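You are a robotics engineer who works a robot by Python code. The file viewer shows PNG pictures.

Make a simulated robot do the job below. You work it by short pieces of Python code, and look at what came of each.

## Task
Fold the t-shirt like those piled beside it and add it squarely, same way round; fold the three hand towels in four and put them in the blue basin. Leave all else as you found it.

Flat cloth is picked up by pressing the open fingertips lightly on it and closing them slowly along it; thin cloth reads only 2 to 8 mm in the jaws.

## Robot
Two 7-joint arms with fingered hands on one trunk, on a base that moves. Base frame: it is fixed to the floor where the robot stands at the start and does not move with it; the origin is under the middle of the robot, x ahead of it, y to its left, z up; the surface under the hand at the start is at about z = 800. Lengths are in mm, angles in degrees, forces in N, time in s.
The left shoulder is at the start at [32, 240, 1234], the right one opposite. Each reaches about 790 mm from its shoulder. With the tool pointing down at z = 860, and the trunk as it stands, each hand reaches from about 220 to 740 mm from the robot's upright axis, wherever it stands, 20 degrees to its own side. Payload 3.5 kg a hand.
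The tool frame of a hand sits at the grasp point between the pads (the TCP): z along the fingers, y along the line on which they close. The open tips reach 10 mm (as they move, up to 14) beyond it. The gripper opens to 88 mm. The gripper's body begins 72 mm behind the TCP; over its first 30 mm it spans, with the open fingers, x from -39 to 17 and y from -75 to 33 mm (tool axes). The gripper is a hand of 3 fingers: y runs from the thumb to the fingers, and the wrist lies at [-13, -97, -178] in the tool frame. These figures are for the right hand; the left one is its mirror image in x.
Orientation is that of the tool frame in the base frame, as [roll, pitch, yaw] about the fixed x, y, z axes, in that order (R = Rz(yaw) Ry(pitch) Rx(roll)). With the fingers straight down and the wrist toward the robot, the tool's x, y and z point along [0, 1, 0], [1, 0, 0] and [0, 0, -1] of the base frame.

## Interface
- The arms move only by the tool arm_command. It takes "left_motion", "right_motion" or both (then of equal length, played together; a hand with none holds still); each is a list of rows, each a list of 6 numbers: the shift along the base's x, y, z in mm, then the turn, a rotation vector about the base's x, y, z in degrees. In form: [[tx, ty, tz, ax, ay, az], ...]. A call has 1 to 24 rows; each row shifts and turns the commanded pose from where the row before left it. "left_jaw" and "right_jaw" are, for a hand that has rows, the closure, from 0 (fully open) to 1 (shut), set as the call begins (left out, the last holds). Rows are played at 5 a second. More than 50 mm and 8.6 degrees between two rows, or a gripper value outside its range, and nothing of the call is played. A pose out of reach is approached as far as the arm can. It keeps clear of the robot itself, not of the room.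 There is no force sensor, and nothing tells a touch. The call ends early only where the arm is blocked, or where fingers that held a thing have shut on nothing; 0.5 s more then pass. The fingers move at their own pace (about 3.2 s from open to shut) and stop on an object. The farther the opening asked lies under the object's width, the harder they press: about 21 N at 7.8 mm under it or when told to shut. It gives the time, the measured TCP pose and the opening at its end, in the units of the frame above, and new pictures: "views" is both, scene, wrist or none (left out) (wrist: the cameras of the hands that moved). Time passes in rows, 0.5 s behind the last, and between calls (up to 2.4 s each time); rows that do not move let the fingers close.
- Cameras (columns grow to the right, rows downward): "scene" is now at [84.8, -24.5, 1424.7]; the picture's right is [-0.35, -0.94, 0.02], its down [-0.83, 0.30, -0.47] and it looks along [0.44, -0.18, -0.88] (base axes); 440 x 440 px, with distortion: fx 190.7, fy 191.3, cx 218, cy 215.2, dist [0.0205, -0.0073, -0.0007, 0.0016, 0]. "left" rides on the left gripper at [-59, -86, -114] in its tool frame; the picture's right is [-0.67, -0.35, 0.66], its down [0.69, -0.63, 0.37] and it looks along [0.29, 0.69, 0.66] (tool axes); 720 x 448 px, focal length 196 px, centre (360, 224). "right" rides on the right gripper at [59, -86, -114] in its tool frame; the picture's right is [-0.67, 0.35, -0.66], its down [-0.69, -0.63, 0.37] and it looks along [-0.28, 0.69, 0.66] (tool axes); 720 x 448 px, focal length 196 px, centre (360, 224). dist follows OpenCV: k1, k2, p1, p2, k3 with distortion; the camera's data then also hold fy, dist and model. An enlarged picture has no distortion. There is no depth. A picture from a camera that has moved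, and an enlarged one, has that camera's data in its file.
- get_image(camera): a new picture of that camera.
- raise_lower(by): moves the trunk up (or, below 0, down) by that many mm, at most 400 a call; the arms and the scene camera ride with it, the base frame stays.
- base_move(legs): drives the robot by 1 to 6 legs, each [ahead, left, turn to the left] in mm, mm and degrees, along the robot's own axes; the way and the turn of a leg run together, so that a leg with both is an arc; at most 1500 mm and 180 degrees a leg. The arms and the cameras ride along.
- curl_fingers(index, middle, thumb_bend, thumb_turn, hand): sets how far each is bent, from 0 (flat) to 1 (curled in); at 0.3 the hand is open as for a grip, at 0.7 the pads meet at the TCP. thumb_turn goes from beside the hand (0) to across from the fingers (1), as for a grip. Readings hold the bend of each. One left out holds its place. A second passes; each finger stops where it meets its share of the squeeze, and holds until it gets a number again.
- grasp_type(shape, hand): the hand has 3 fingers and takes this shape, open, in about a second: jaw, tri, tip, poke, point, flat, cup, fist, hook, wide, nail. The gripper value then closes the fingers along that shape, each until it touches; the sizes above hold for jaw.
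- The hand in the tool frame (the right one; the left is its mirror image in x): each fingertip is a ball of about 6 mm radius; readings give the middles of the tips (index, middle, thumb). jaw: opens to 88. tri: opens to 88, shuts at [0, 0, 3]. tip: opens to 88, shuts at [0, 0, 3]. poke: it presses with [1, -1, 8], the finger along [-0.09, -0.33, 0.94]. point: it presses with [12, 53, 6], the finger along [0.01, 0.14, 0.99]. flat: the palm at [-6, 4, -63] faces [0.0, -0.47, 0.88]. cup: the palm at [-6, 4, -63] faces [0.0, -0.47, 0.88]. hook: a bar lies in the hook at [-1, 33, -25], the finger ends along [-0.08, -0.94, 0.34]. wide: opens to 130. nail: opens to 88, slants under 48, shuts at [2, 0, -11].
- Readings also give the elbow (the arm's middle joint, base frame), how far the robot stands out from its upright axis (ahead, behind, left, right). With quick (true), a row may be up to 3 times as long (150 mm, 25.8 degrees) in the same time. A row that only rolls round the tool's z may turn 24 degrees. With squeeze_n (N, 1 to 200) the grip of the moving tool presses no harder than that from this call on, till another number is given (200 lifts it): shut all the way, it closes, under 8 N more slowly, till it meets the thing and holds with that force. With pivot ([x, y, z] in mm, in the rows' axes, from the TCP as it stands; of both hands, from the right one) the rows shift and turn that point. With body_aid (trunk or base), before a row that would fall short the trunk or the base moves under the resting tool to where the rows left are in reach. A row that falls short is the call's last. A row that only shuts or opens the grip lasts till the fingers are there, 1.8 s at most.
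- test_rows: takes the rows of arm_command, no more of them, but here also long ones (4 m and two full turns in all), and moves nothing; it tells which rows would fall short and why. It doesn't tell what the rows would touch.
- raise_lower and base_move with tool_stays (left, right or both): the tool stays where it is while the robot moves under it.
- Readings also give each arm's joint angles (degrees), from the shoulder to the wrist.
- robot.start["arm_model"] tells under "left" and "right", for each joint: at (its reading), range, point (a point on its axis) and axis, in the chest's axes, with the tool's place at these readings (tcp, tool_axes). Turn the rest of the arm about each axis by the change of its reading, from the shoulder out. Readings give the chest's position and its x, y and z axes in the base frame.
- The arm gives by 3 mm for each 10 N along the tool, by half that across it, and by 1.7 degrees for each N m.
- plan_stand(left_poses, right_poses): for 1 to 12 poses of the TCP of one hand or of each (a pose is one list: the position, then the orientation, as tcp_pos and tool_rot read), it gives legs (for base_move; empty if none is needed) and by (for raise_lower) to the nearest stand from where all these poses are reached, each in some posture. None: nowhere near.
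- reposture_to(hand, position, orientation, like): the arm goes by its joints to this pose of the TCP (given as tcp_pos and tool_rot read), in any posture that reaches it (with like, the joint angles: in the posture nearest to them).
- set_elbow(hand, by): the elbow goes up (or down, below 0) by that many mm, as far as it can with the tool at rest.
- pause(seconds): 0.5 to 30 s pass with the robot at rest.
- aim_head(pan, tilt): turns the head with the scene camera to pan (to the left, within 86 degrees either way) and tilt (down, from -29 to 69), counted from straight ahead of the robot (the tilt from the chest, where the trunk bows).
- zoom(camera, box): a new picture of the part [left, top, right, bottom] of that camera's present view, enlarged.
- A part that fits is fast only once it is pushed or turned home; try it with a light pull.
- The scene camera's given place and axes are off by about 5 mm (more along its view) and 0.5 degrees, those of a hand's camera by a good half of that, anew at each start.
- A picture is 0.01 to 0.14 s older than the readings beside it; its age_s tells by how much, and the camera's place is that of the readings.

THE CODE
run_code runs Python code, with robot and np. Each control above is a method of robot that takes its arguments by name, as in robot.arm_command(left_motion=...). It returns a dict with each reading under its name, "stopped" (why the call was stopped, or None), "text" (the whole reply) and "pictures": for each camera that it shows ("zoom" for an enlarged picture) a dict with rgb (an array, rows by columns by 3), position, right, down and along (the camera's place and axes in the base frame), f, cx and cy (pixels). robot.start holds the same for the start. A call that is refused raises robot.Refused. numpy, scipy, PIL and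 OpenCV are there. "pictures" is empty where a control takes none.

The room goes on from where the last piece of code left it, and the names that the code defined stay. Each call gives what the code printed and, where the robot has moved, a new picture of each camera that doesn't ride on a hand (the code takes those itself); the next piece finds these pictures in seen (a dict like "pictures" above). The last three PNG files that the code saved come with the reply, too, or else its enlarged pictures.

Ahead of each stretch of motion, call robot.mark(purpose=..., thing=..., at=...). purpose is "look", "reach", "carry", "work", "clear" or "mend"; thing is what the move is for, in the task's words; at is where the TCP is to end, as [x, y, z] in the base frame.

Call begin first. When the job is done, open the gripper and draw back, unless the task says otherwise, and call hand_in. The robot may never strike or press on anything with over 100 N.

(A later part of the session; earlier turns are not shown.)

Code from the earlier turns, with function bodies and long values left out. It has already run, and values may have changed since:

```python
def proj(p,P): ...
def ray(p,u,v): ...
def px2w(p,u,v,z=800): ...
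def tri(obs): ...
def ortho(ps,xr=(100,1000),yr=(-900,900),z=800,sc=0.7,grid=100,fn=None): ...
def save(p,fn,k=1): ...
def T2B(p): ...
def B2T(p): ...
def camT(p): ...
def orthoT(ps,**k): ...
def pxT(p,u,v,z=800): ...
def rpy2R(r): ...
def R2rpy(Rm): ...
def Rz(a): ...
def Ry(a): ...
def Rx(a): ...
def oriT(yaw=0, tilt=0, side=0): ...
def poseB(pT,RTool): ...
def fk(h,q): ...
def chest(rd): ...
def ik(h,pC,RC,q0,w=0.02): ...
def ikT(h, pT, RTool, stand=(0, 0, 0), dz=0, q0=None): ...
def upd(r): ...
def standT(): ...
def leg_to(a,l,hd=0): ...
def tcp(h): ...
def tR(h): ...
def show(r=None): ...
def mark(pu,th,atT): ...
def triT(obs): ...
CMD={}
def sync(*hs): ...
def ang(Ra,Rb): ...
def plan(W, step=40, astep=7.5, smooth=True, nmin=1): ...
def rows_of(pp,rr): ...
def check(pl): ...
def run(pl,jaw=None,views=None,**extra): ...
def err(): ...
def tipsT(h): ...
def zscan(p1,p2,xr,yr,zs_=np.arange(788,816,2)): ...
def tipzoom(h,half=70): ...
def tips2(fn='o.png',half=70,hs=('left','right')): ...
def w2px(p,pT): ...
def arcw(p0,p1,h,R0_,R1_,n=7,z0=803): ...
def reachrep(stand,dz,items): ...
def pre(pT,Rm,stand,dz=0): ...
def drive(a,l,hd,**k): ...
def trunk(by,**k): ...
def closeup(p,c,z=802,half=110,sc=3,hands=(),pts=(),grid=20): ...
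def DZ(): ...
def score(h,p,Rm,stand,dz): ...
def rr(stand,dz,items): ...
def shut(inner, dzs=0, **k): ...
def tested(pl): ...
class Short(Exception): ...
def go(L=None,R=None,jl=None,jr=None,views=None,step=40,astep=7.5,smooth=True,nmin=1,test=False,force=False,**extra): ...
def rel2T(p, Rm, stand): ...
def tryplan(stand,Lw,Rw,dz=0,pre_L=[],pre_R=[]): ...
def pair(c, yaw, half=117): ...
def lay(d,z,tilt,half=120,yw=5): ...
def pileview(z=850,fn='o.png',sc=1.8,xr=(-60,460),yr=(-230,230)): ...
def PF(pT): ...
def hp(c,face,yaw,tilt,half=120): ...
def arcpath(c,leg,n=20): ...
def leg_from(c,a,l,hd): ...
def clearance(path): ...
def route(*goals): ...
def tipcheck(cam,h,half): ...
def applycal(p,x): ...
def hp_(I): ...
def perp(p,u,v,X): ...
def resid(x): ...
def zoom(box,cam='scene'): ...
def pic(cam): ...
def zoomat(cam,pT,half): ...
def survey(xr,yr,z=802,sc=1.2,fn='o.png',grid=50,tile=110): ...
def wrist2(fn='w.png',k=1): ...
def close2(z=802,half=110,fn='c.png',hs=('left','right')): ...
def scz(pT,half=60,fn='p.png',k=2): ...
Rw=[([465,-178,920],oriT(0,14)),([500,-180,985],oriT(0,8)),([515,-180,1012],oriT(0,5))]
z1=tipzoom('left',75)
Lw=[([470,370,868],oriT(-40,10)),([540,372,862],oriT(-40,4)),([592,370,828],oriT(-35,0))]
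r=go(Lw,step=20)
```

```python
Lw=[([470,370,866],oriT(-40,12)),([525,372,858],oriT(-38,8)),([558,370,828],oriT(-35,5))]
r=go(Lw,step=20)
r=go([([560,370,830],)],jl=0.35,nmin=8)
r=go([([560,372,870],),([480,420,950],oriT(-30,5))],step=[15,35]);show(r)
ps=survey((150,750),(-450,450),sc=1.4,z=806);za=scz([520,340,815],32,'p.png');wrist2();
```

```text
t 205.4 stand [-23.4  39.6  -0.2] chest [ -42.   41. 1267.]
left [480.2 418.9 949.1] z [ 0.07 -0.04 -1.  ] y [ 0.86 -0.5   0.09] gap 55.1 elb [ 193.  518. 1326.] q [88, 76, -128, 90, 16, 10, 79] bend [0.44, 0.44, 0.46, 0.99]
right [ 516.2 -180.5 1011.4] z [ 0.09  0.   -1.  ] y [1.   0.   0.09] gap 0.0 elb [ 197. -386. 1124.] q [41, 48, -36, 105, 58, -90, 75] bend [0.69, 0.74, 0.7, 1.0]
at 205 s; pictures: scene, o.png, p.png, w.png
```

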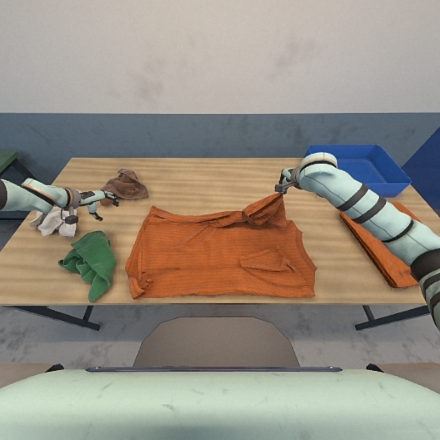

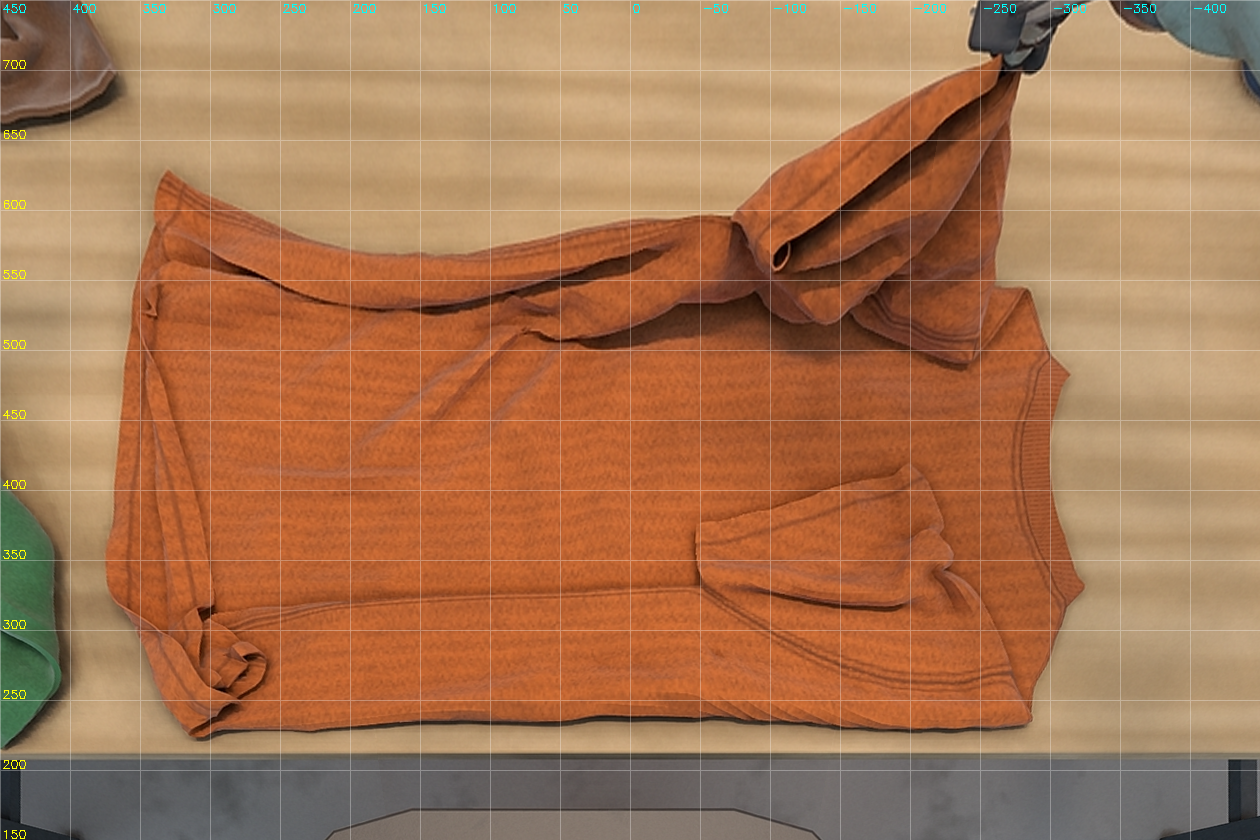

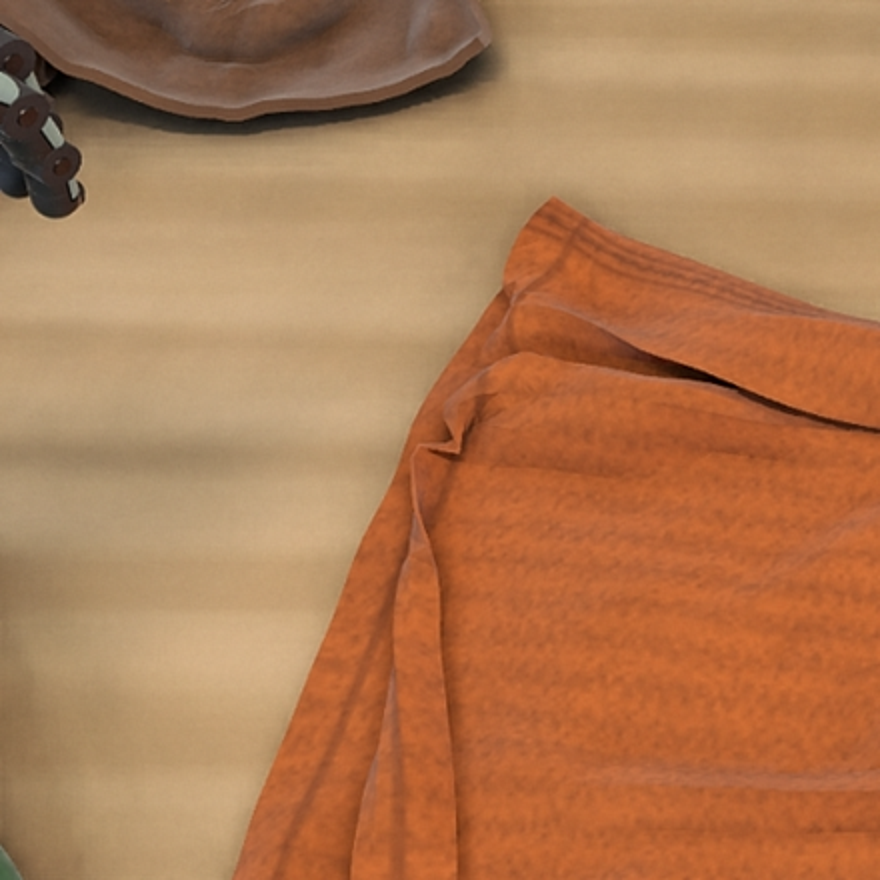

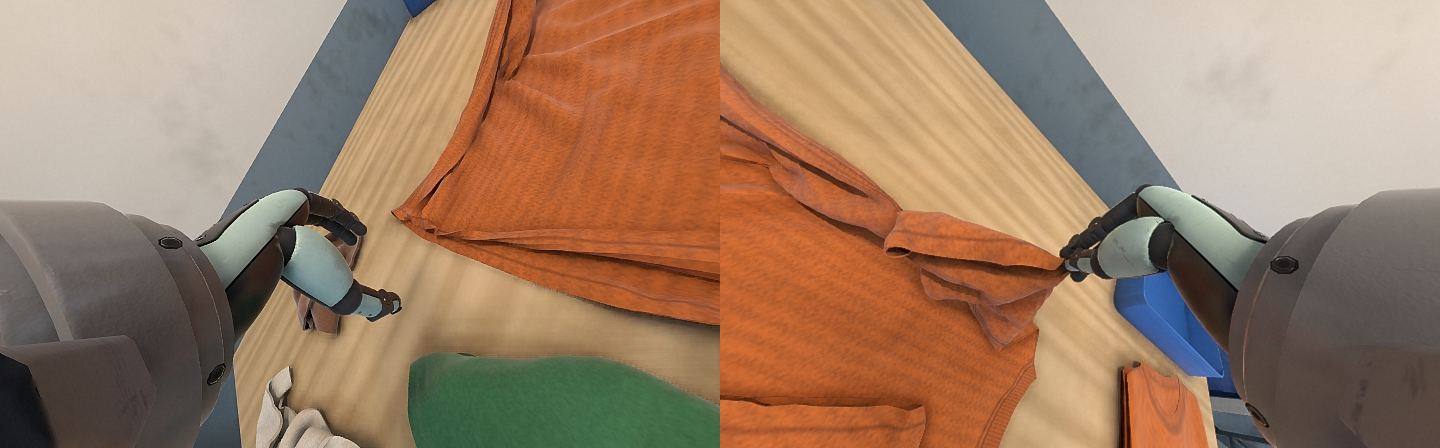

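```python
mark('mend','t-shirt',[280,270,825])
zb=scz([275,295,815],26,'p.png')
r=go([([290,275,885],oriT(-15,0))],jl=0.66,step=45);show(r)
z1=tipzoom('left',85);save(z1,'l.png',1.6)
G=close2(z=815,half=80,hs=('left',))
```

```text
t 207.2 stand [-23.4  39.6  -0.1] chest [ -43.   41. 1268.]
left [289.8 273.8 885.3] z [-0.  0. -1.] y [ 0.97 -0.26 -0.  ] gap 29.2 elb [ 159.  540. 1232.] q [55, 75, -103, 134, 17, -62, 113] bend [0.56, 0.56, 0.57, 1.0]
right [ 515.4 -180.3 1011.7] z [ 0.09  0.   -1.  ] y [1.   0.   0.09] gap 0.0 elb [ 197. -386. 1125.] q [41, 48, -36, 105, 58, -90, 75] bend [0.69, 0.74, 0.7, 1.0]
at 207 s; pictures: scene, p.png, l.png, c.png
```

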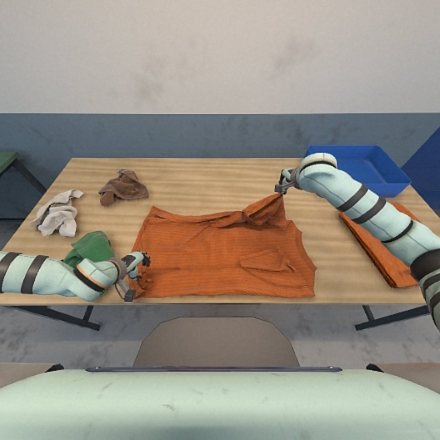

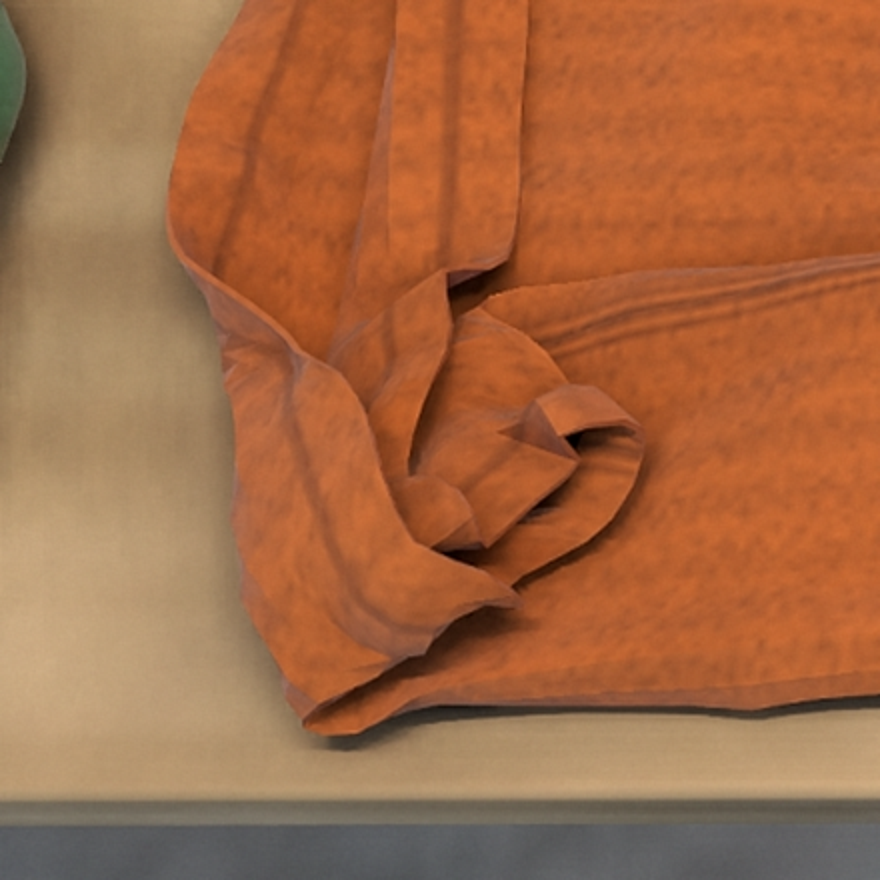

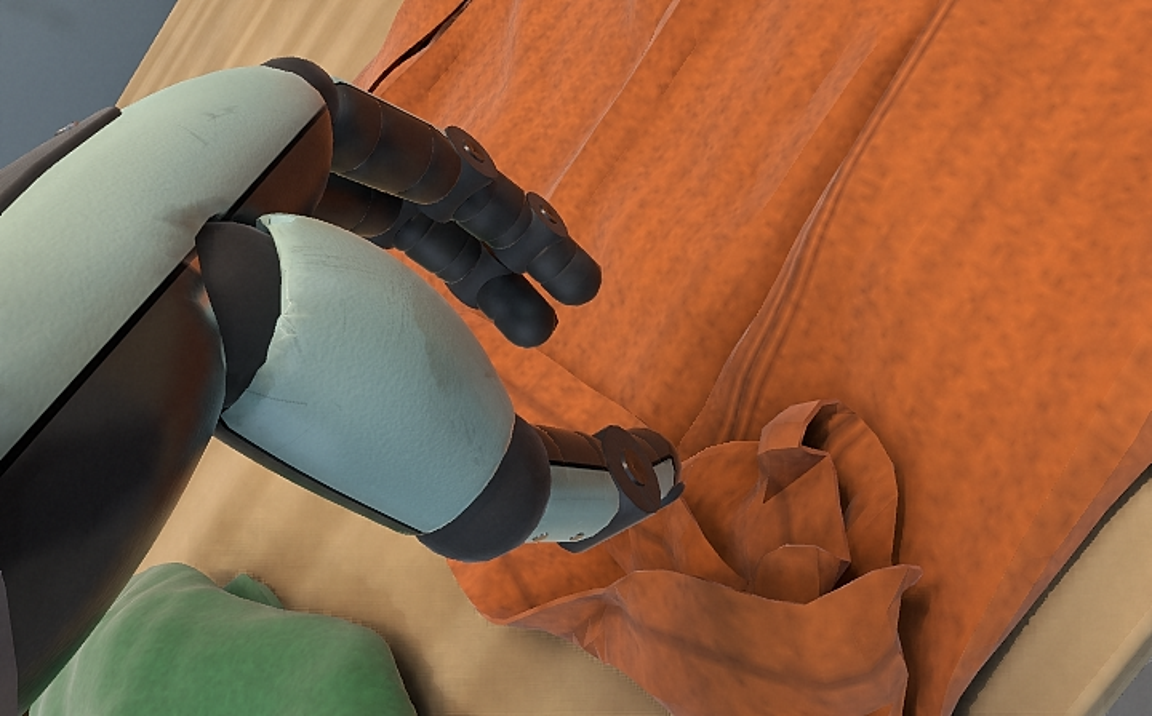

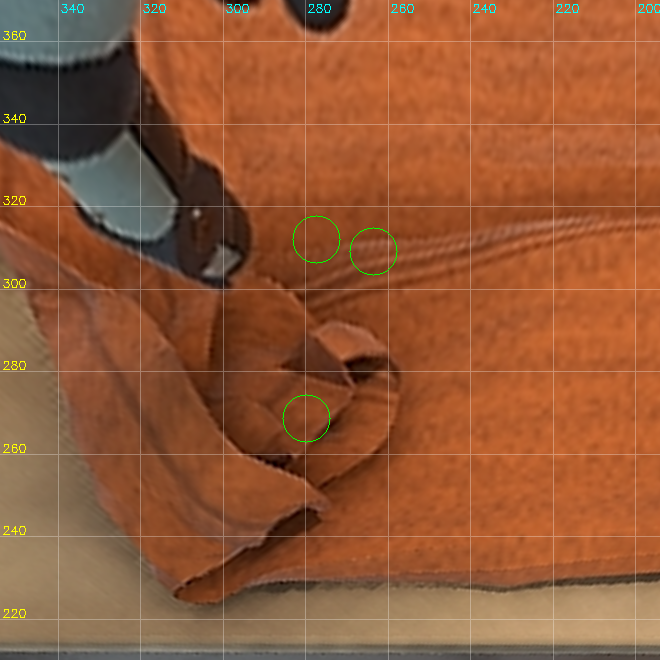

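```python
print(triT([(zb,640/2,440/2),(z1,850/1.6,412/1.6)]),triT([(zb,570/2,385/2),(z1,775/1.6,420/1.6)]))
r=go([([277,265,838],),([277,265,818.5],)],step=[20,8]);err()
r=go([([277,265,818.5],)],jl=1,nmin=6);err()
r=go([([285,280,850],),([315,335,868],)],step=[12,18]);err()
z1=tipzoom('left',100);save(z1,'l.png',1.4);zb=scz([310,320,815],34,'p.png')
```

```text
(array([276.9, 257.6, 815.8]), [array([0.2, 0.6]), array([-0.7, -0.2])]) (array([282.1, 267.9, 832. ]), [array([1.1, 1.4]), array([-2.1, -0. ])])
left meas-cmd [-0.6 -0.7 -0.2] ang 0.2 gap 29.6 tips [[-5.1, 21.3, 4.0], [9.0, 20.6, 2.6], [0.0, -22.1, 3.1]]
right meas-cmd [ 0.3 -0.5 -0.1] ang 0.1 gap 0.0 tips [[5.9, 2.9, 3.5], [-8.6, -5.8, 0.7], [-0.3, -1.9, 2.6]]
left meas-cmd [-0.5 -0.6 -0.1] ang 0.2 gap 0.0 tips [[-5.6, 0.8, 3.2], [7.1, -0.1, 2.7], [-2.0, -5.8, 3.7]]
right meas-cmd [ 0.4 -0.4 -0.2] ang 0.1 gap 0.0 tips [[5.9, 2.9, 3.5], [-8.6, -5.8, 0.7], [-0.3, -1.9, 2.6]]
left meas-cmd [-0.1 -0.8  0.3] ang 0.2 gap 0.0 tips [[-5.6, 0.8, 3.2], [7.1, -0.1, 2.7], [-2.0, -5.8, 3.7]]
right meas-cmd [ 0.3 -0.4 -0.2] ang 0.1 gap 0.0 tips [[5.9, 2.9, 3.5], [-8.6, -5.8, 0.7], [-0.3, -1.9, 2.6]]
at 214 s; pictures: scene, l.png, p.png
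```

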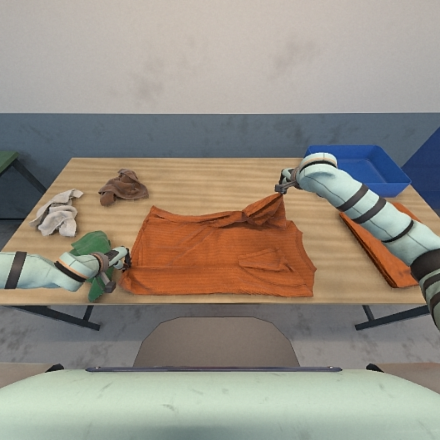

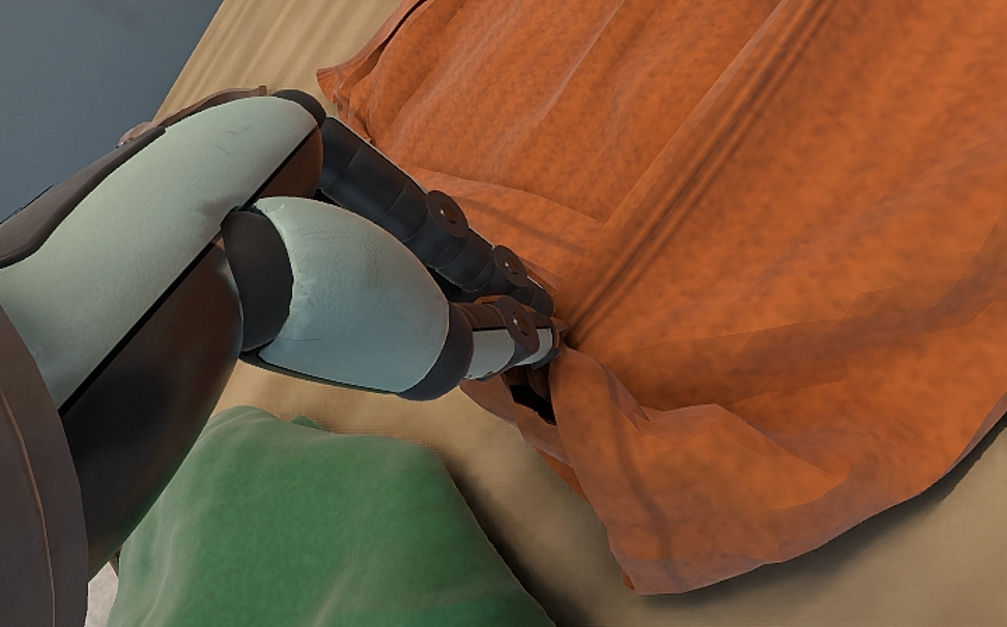

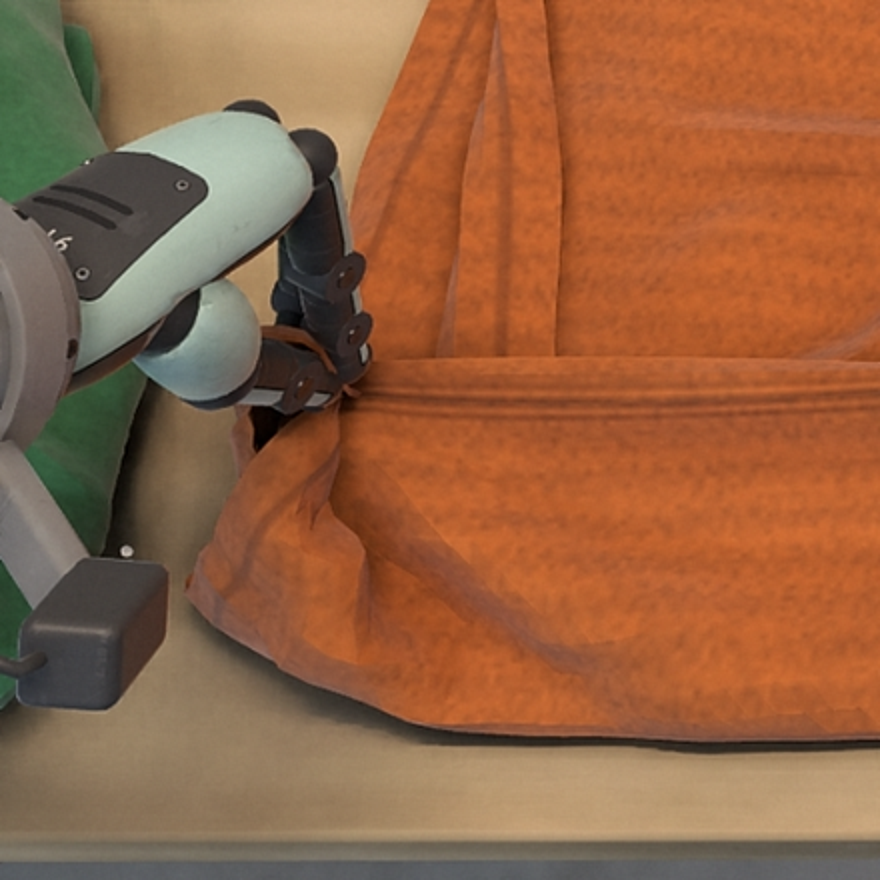

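```python
r=go([([348,336,855],oriT(-15,-5)),([368,338,828],oriT(-15,-10))],step=15);err()
ps=survey((150,750),(-450,450),sc=1.4,z=806);z1=tipzoom('left',100);save(z1,'l.png',1.4)
```

```text
left meas-cmd [ 0.4 -0.9 -0.2] ang 0.2 gap 0.0 tips [[-5.6, 0.8, 3.2], [7.1, -0.1, 2.7], [-1.9, -5.2, 2.5]]
right meas-cmd [ 0.7 -0.5 -0.4] ang 0.2 gap 0.0 tips [[5.9, 2.9, 3.5], [-8.6, -5.8, 0.7], [-0.3, -1.9, 2.6]]
at 216 s; pictures: scene, o.png, l.png
```

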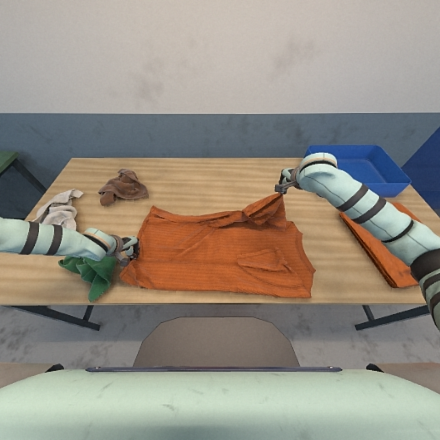

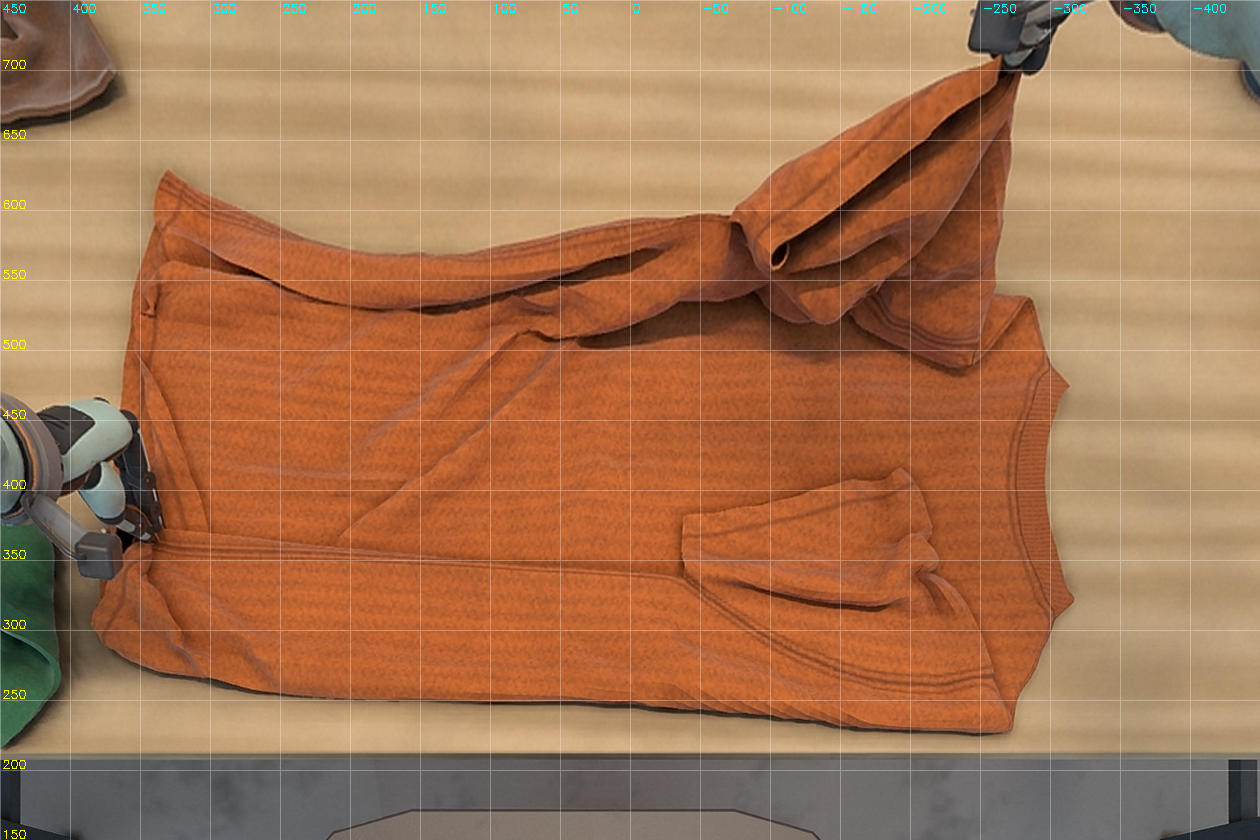

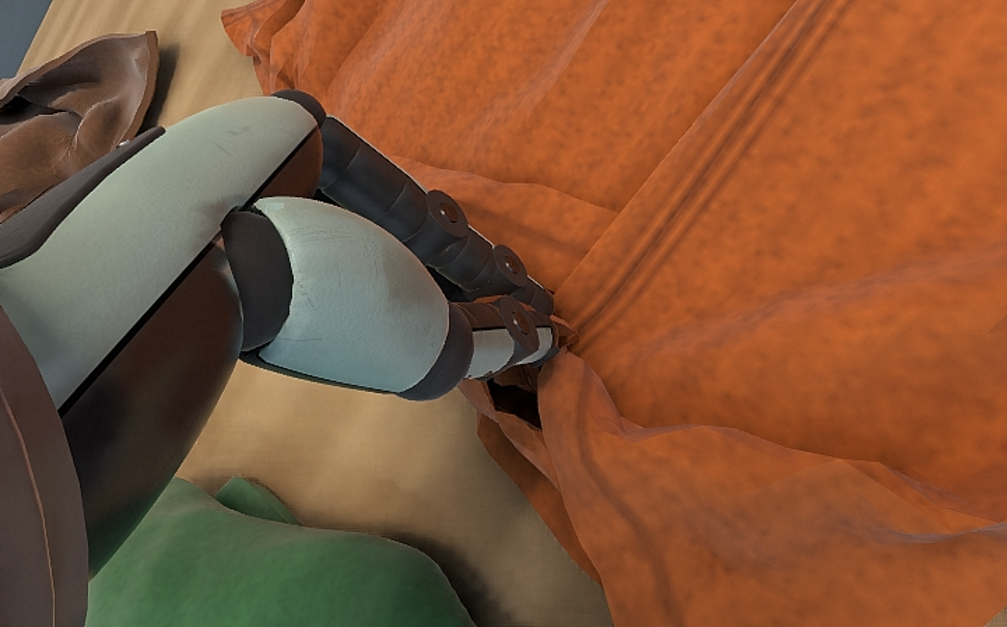

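```python
r=go([([385,338,826],)],step=10)
r=go([([385,345,828],)],jl=0.5,nmin=7)
r=go([([385,362,850],),([385,300,920],oriT(-25,0))],step=[15,35])
ps=survey((150,750),(-450,450),sc=1.4,z=806)
for st in [(-23,-150,0),(-23,-120,-15),(-23,-200,0)]:
  for yaw in(-20,-45):
    Lw=[([400,-180,870],oriT(yaw,-15)),([400,-180,815],oriT(yaw,-15)),([510,-155,830],oriT(yaw,-15))];Rw=[CMD['right']]*3
    tryplan(st,Lw,Rw)
```

```text
(-23, -150, 0) 0 17 OK
(-23, -150, 0) 0 17 OK
(-23, -120, -15) 0 17 OK
(-23, -120, -15) 0 17 left hand would fall short: row 8, 9 (row 8: the arm would meet the other arm; short by 7.0 mm and 1.0 degrees; another posture of the arm reaches the last pose; with body_aid the robot looks for a place from which the rows are in reach)
right hand would fall short: row 9 (row 9: the arm would meet the other arm; short by 13.0 mm and 1.0 degrees; another posture of the arm reaches the last pose; with body_aid the robot looks for a place from which the rows are in reach)

(-23, -200, 0) 0 15 OK
(-23, -200, 0) 0 15 OK
at 220 s; pictures: scene, o.png
```

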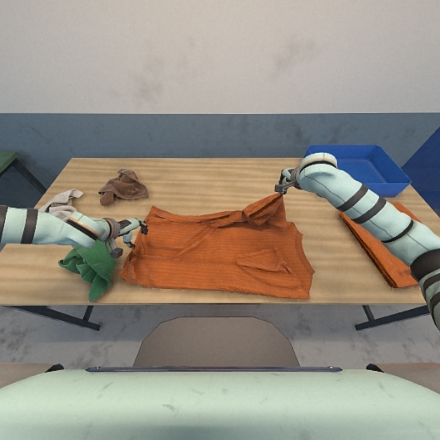

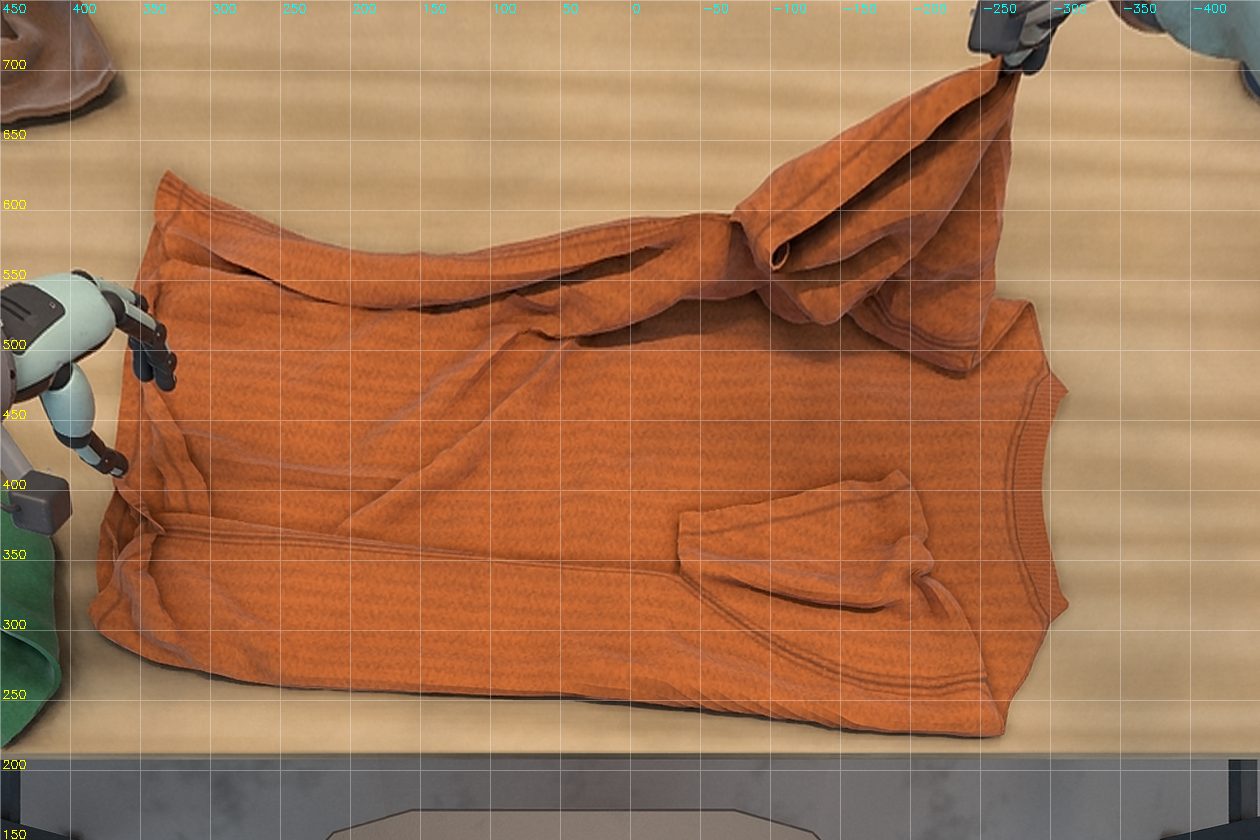

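```python
mark('mend','t-shirt',[398,-178,815])
r=drive(-25,-140,0,tool_stays='right')
r=go([([400,-172,862],oriT(-20,-15))],jl=0.62,step=48);show(r)
z1=tipzoom('left',85);save(z1,'l.png',1.6)
G=close2(z=808,half=80,hs=('left',))
```

```text
t 226.1 stand [ -23.  -138.2   -0.2] chest [ -43. -138. 1267.]
left [ 399.8 -171.9  862.7] z [-0.24  0.09 -0.97] y [ 0.91 -0.33 -0.26] gap 32.2 elb [ 313.   87. 1223.] q [84, 18, -106, 84, 73, -58, 98] bend [0.55, 0.55, 0.55, 1.0]
right [ 515.1 -182.1 1011.8] z [ 0.09  0.   -1.  ] y [ 1.   -0.    0.09] gap 0.0 elb [ 258. -434. 1108.] q [53, 23, -46, 95, 51, -105, 92] bend [0.69, 0.74, 0.7, 1.0]
at 226 s; pictures: scene, l.png, c.png
```

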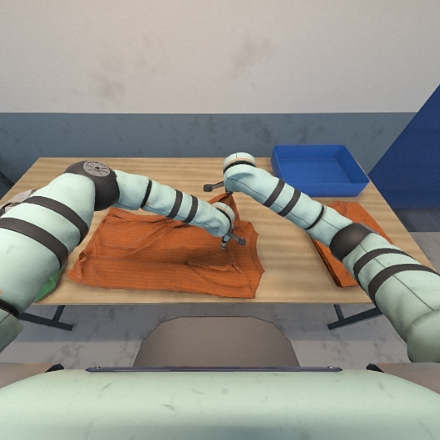

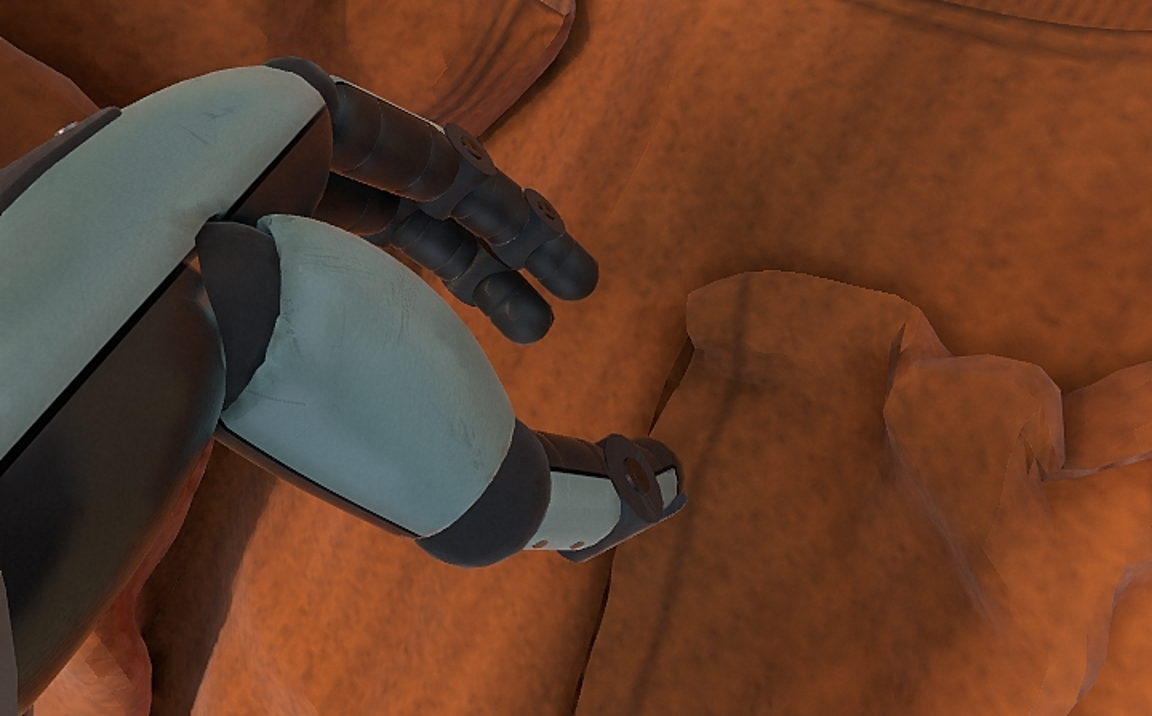

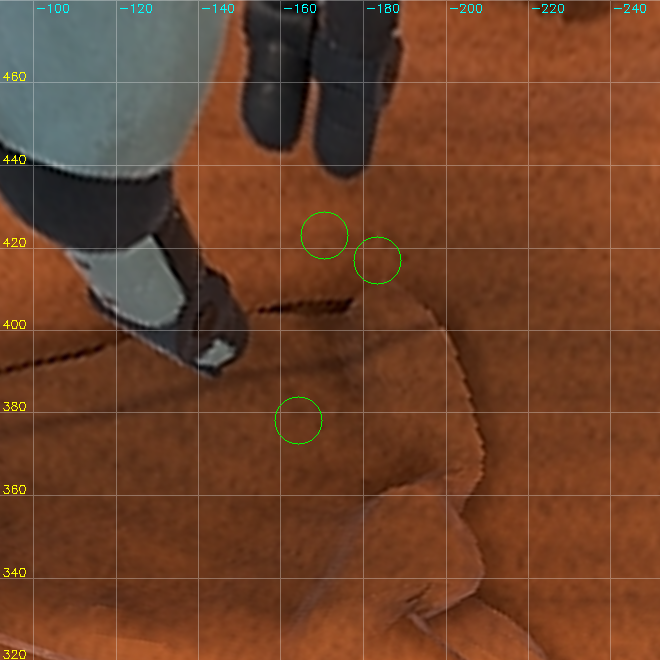

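```python
r=go([([401,-180,835],),([401,-180,818.5],)],step=[20,8]);err()
r=go([([390,-176,814.5],)],jl=1,nmin=7);err()
r=go([([405,-173,845],)],step=10);err()
z1=tipzoom('left',110);save(z1,'l.png',1.4)
```

```text
left meas-cmd [ 0.4 -0.1 -0.2] ang 0.2 gap 32.2 tips [[-5.1, 21.9, 4.0], [9.1, 22.8, 3.0], [-0.5, -23.1, 3.0]]
right meas-cmd [ 0.  -0.3  0. ] ang 0.0 gap 0.0 tips [[5.9, 2.9, 3.5], [-8.6, -5.8, 0.7], [-0.3, -1.9, 2.6]]
left meas-cmd [ 0.3 -0.7 -0.3] ang 0.1 gap 0.0 tips [[-6.5, 3.1, 3.3], [9.1, 1.6, 4.4], [-0.2, -8.5, 3.3]]
right meas-cmd [-0.  -0.2  0. ] ang 0.0 gap 0.0 tips [[5.9, 2.9, 3.5], [-8.6, -5.8, 0.7], [-0.3, -1.9, 2.6]]
left meas-cmd [ 0.3 -0.3 -0.6] ang 0.2 gap 0.0 tips [[-5.4, 3.8, 4.7], [7.6, -0.5, 2.6], [-0.3, -8.0, 3.5]]
right meas-cmd [-0.  -0.4 -0.1] ang 0.0 gap 0.0 tips [[5.9, 2.9, 3.5], [-8.6, -5.8, 0.7], [-0.3, -1.9, 2.6]]
at 230 s; pictures: scene, l.png
```

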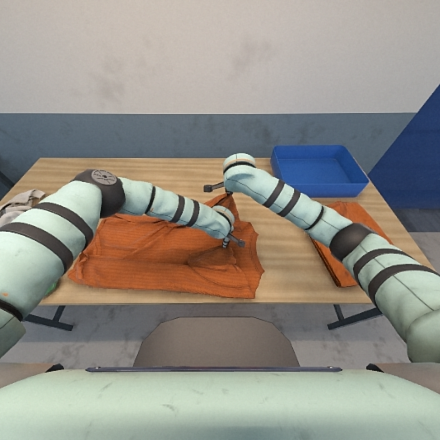

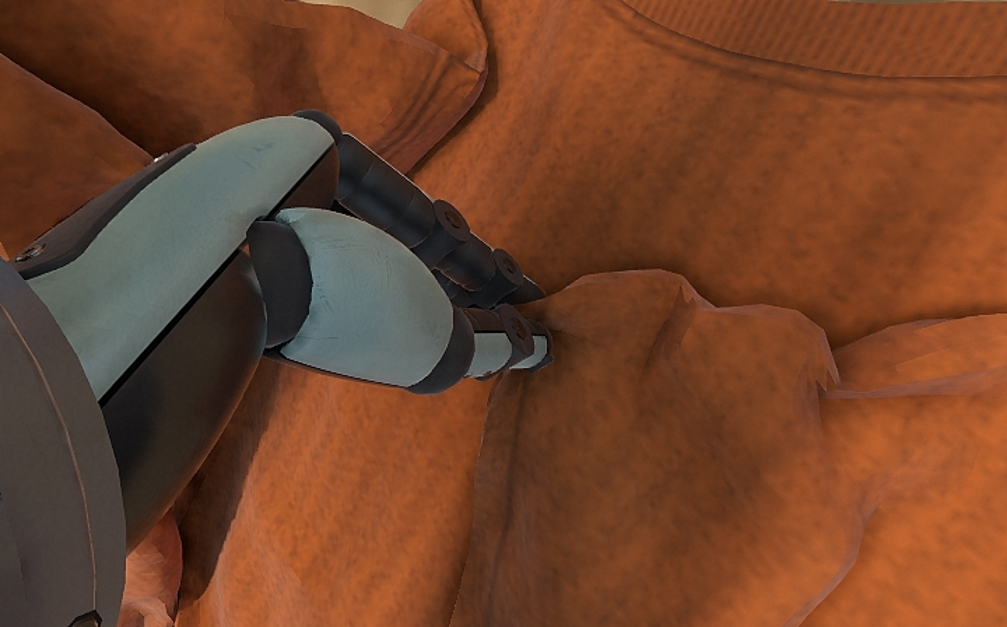

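```python
r=go([([450,-162,848],),([492,-150,830],)],[([540,-182,1015],),([560,-182,1012],)],step=14);err()
ps=survey((150,750),(-450,450),sc=1.4,z=806);wrist2();
```

```text
left meas-cmd [ 0.3  0.2 -0.3] ang 0.2 gap 0.0 tips [[-5.4, 3.8, 4.7], [7.6, -0.5, 2.6], [0.2, -6.3, 3.8]]
right meas-cmd [0.  0.3 0.4] ang 0.0 gap 0.0 tips [[5.9, 2.9, 3.5], [-8.6, -5.8, 0.7], [-0.3, -1.9, 2.6]]
at 233 s; pictures: scene, o.png, w.png
```

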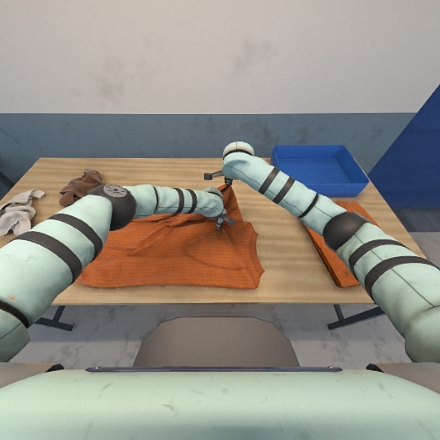

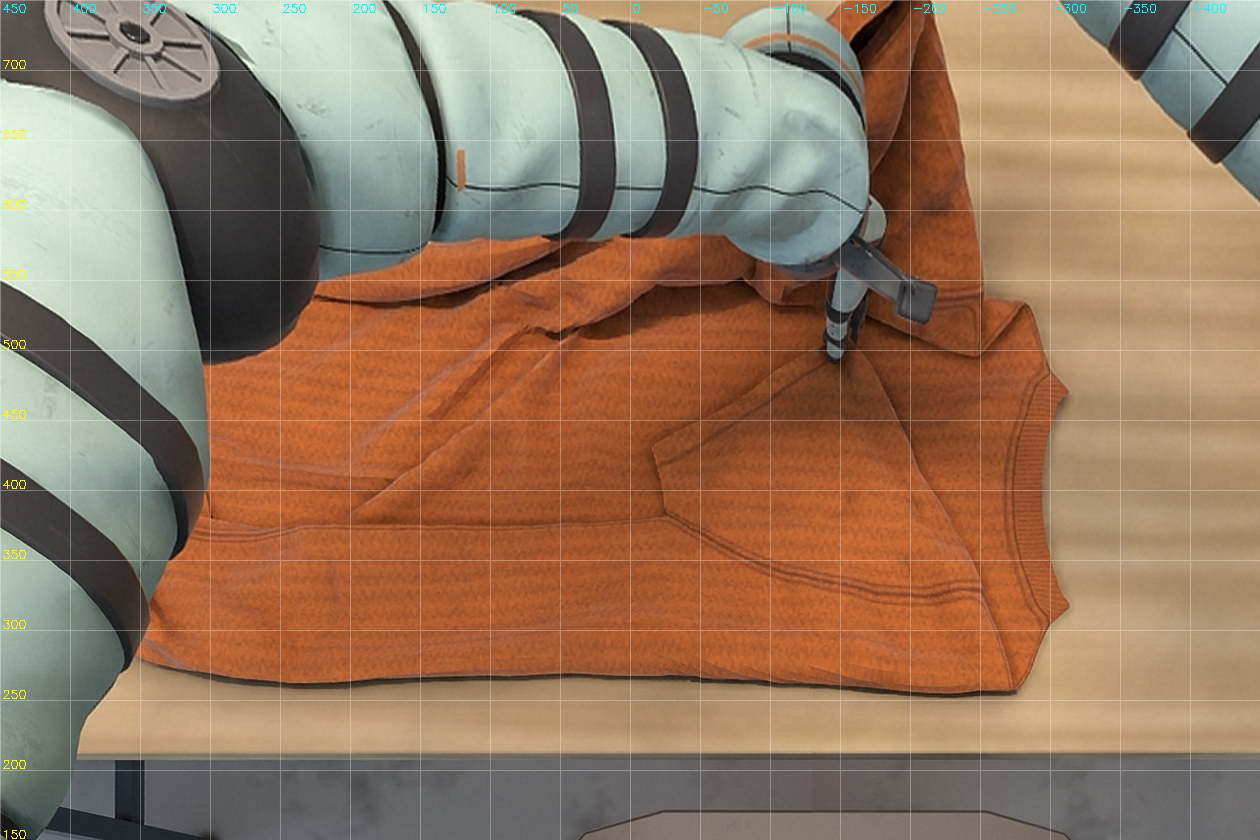

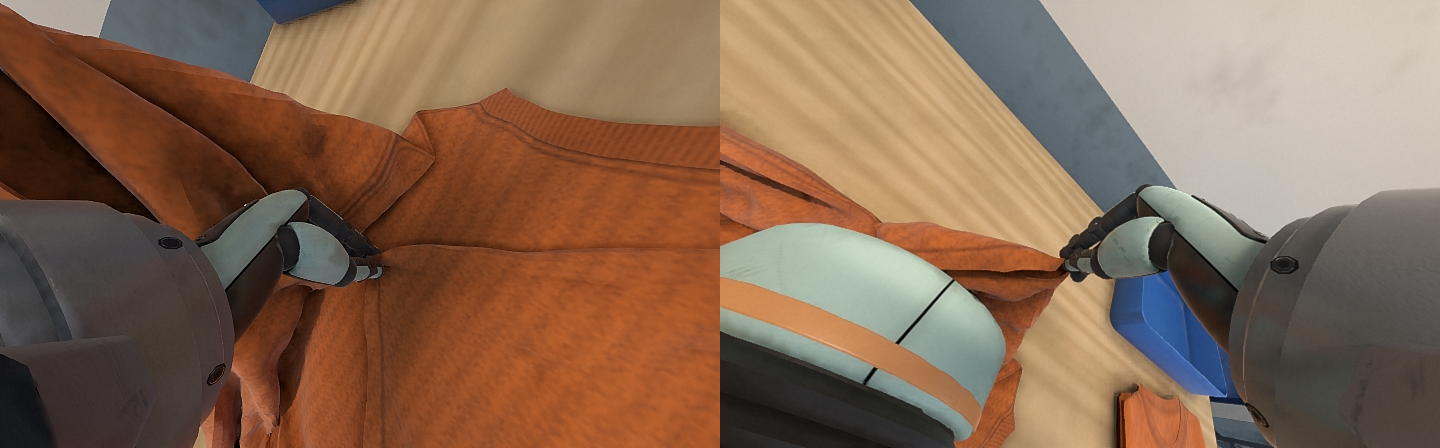

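```python
r=go([([499,-149,825],)],step=10)
r=go([([499,-149,829],)],jl=0.62,nmin=5)
r=go([([497,-140,862],),([470,60,910],oriT(-20,0))],step=[15,45])
for st,dz in [((-10,60,0),-60),((-10,60,0),-100),((-10,60,-10),-60),((-10,30,-12),-60),((-10,30,-12),0)]:
    Lw=[([610,325,860],oriT(15,0)),([610,325,809],oriT(15,0)),([630,340,830],oriT(10,10)),([540,345,880],oriT(0,15)),([450,345,828],oriT(0,25))]
    Rw=[CMD['right'],CMD['right'],([600,-180,1000],oriT(0,10)),([500,-170,1000],oriT(0,15)),([290,-150,832],oriT(0,25))]
    tryplan(st,Lw,Rw,dz)
ps=survey((150,750),(-450,450),sc=1.4,z=806)
```

```text
(-10, 60, 0) -60 25 OK
(-10, 60, 0) -100 25 right hand would fall short: row 20, 21, 22, 23, 24 (row 20: joint 4 at its end (1 is at the shoulder); short by 25.0 mm and 1.0 degrees; another posture of the arm reaches the last pose; with body_aid the robot looks for a place from which the rows are in reach)

(-10, 60, -10) -60 19 OK
(-10, 30, -12) -60 23 OK
(-10, 30, -12) 0 23 OK
at 239 s; pictures: scene, o.png
```

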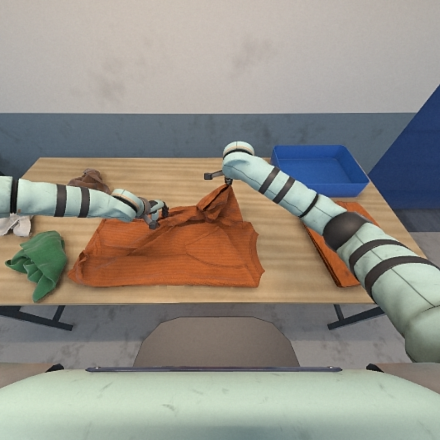

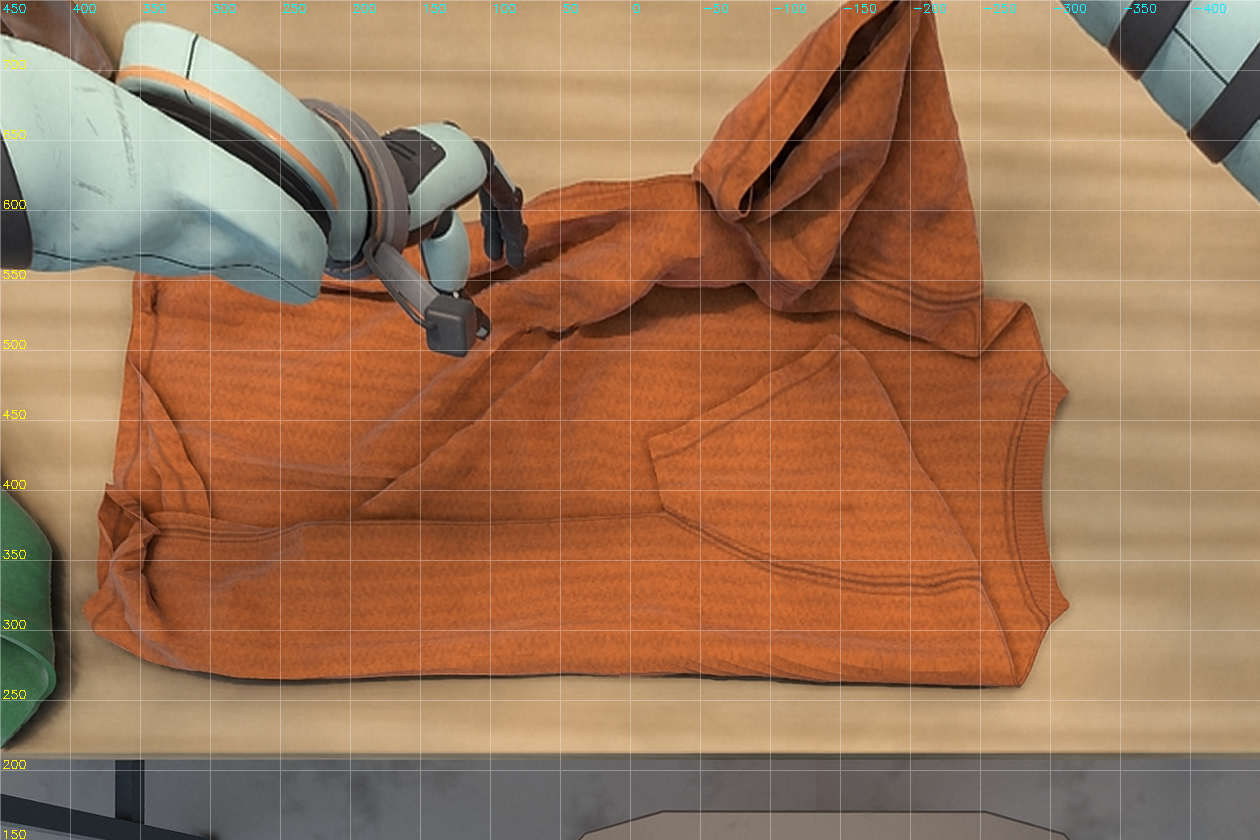

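```python
st=(-10,40,-10)
Lw=[([610,325,860],oriT(20,0)),([610,325,809],oriT(20,0)),([648,352,826],oriT(10,15)),([540,345,880],oriT(0,15)),([450,345,828],oriT(0,25))]
Rw=[CMD['right'],CMD['right'],([680,-175,985],oriT(0,25)),([500,-170,1000],oriT(0,20)),([290,-150,832],oriT(0,25))]
tryplan(st,Lw,Rw,0)
mark('mend','t-shirt',[608,322,809])
r=drive(*st,tool_stays='right')
r=go([([606,320,858],oriT(20,0))],step=48,jl=0.62);show(r)
G=close2(z=804,half=80,hs=('left',));z1=tipzoom('left',85);save(z1,'l.png',1.4)
```

```text
(-10, 40, -10) 0 27 OK
t 244.8 stand [-11.7  41.7 -10.2] chest [ -29.   45. 1268.]
left [606.4 320.4 857.6] z [-0.  0. -1.] y [ 0.94  0.34 -0.  ] gap 32.2 elb [ 321.  422. 1215.] q [65, 57, -98, 74, 55, -50, 109] bend [0.55, 0.55, 0.56, 1.0]
right [ 560.1 -182.4 1012. ] z [ 0.08 -0.   -1.  ] y [ 1.   -0.01  0.08] gap 0.0 elb [ 207. -346. 1135.] q [54, 33, -42, 84, 56, -82, 64] bend [0.69, 0.74, 0.7, 1.0]
at 245 s; pictures: scene, c.png, l.png
```

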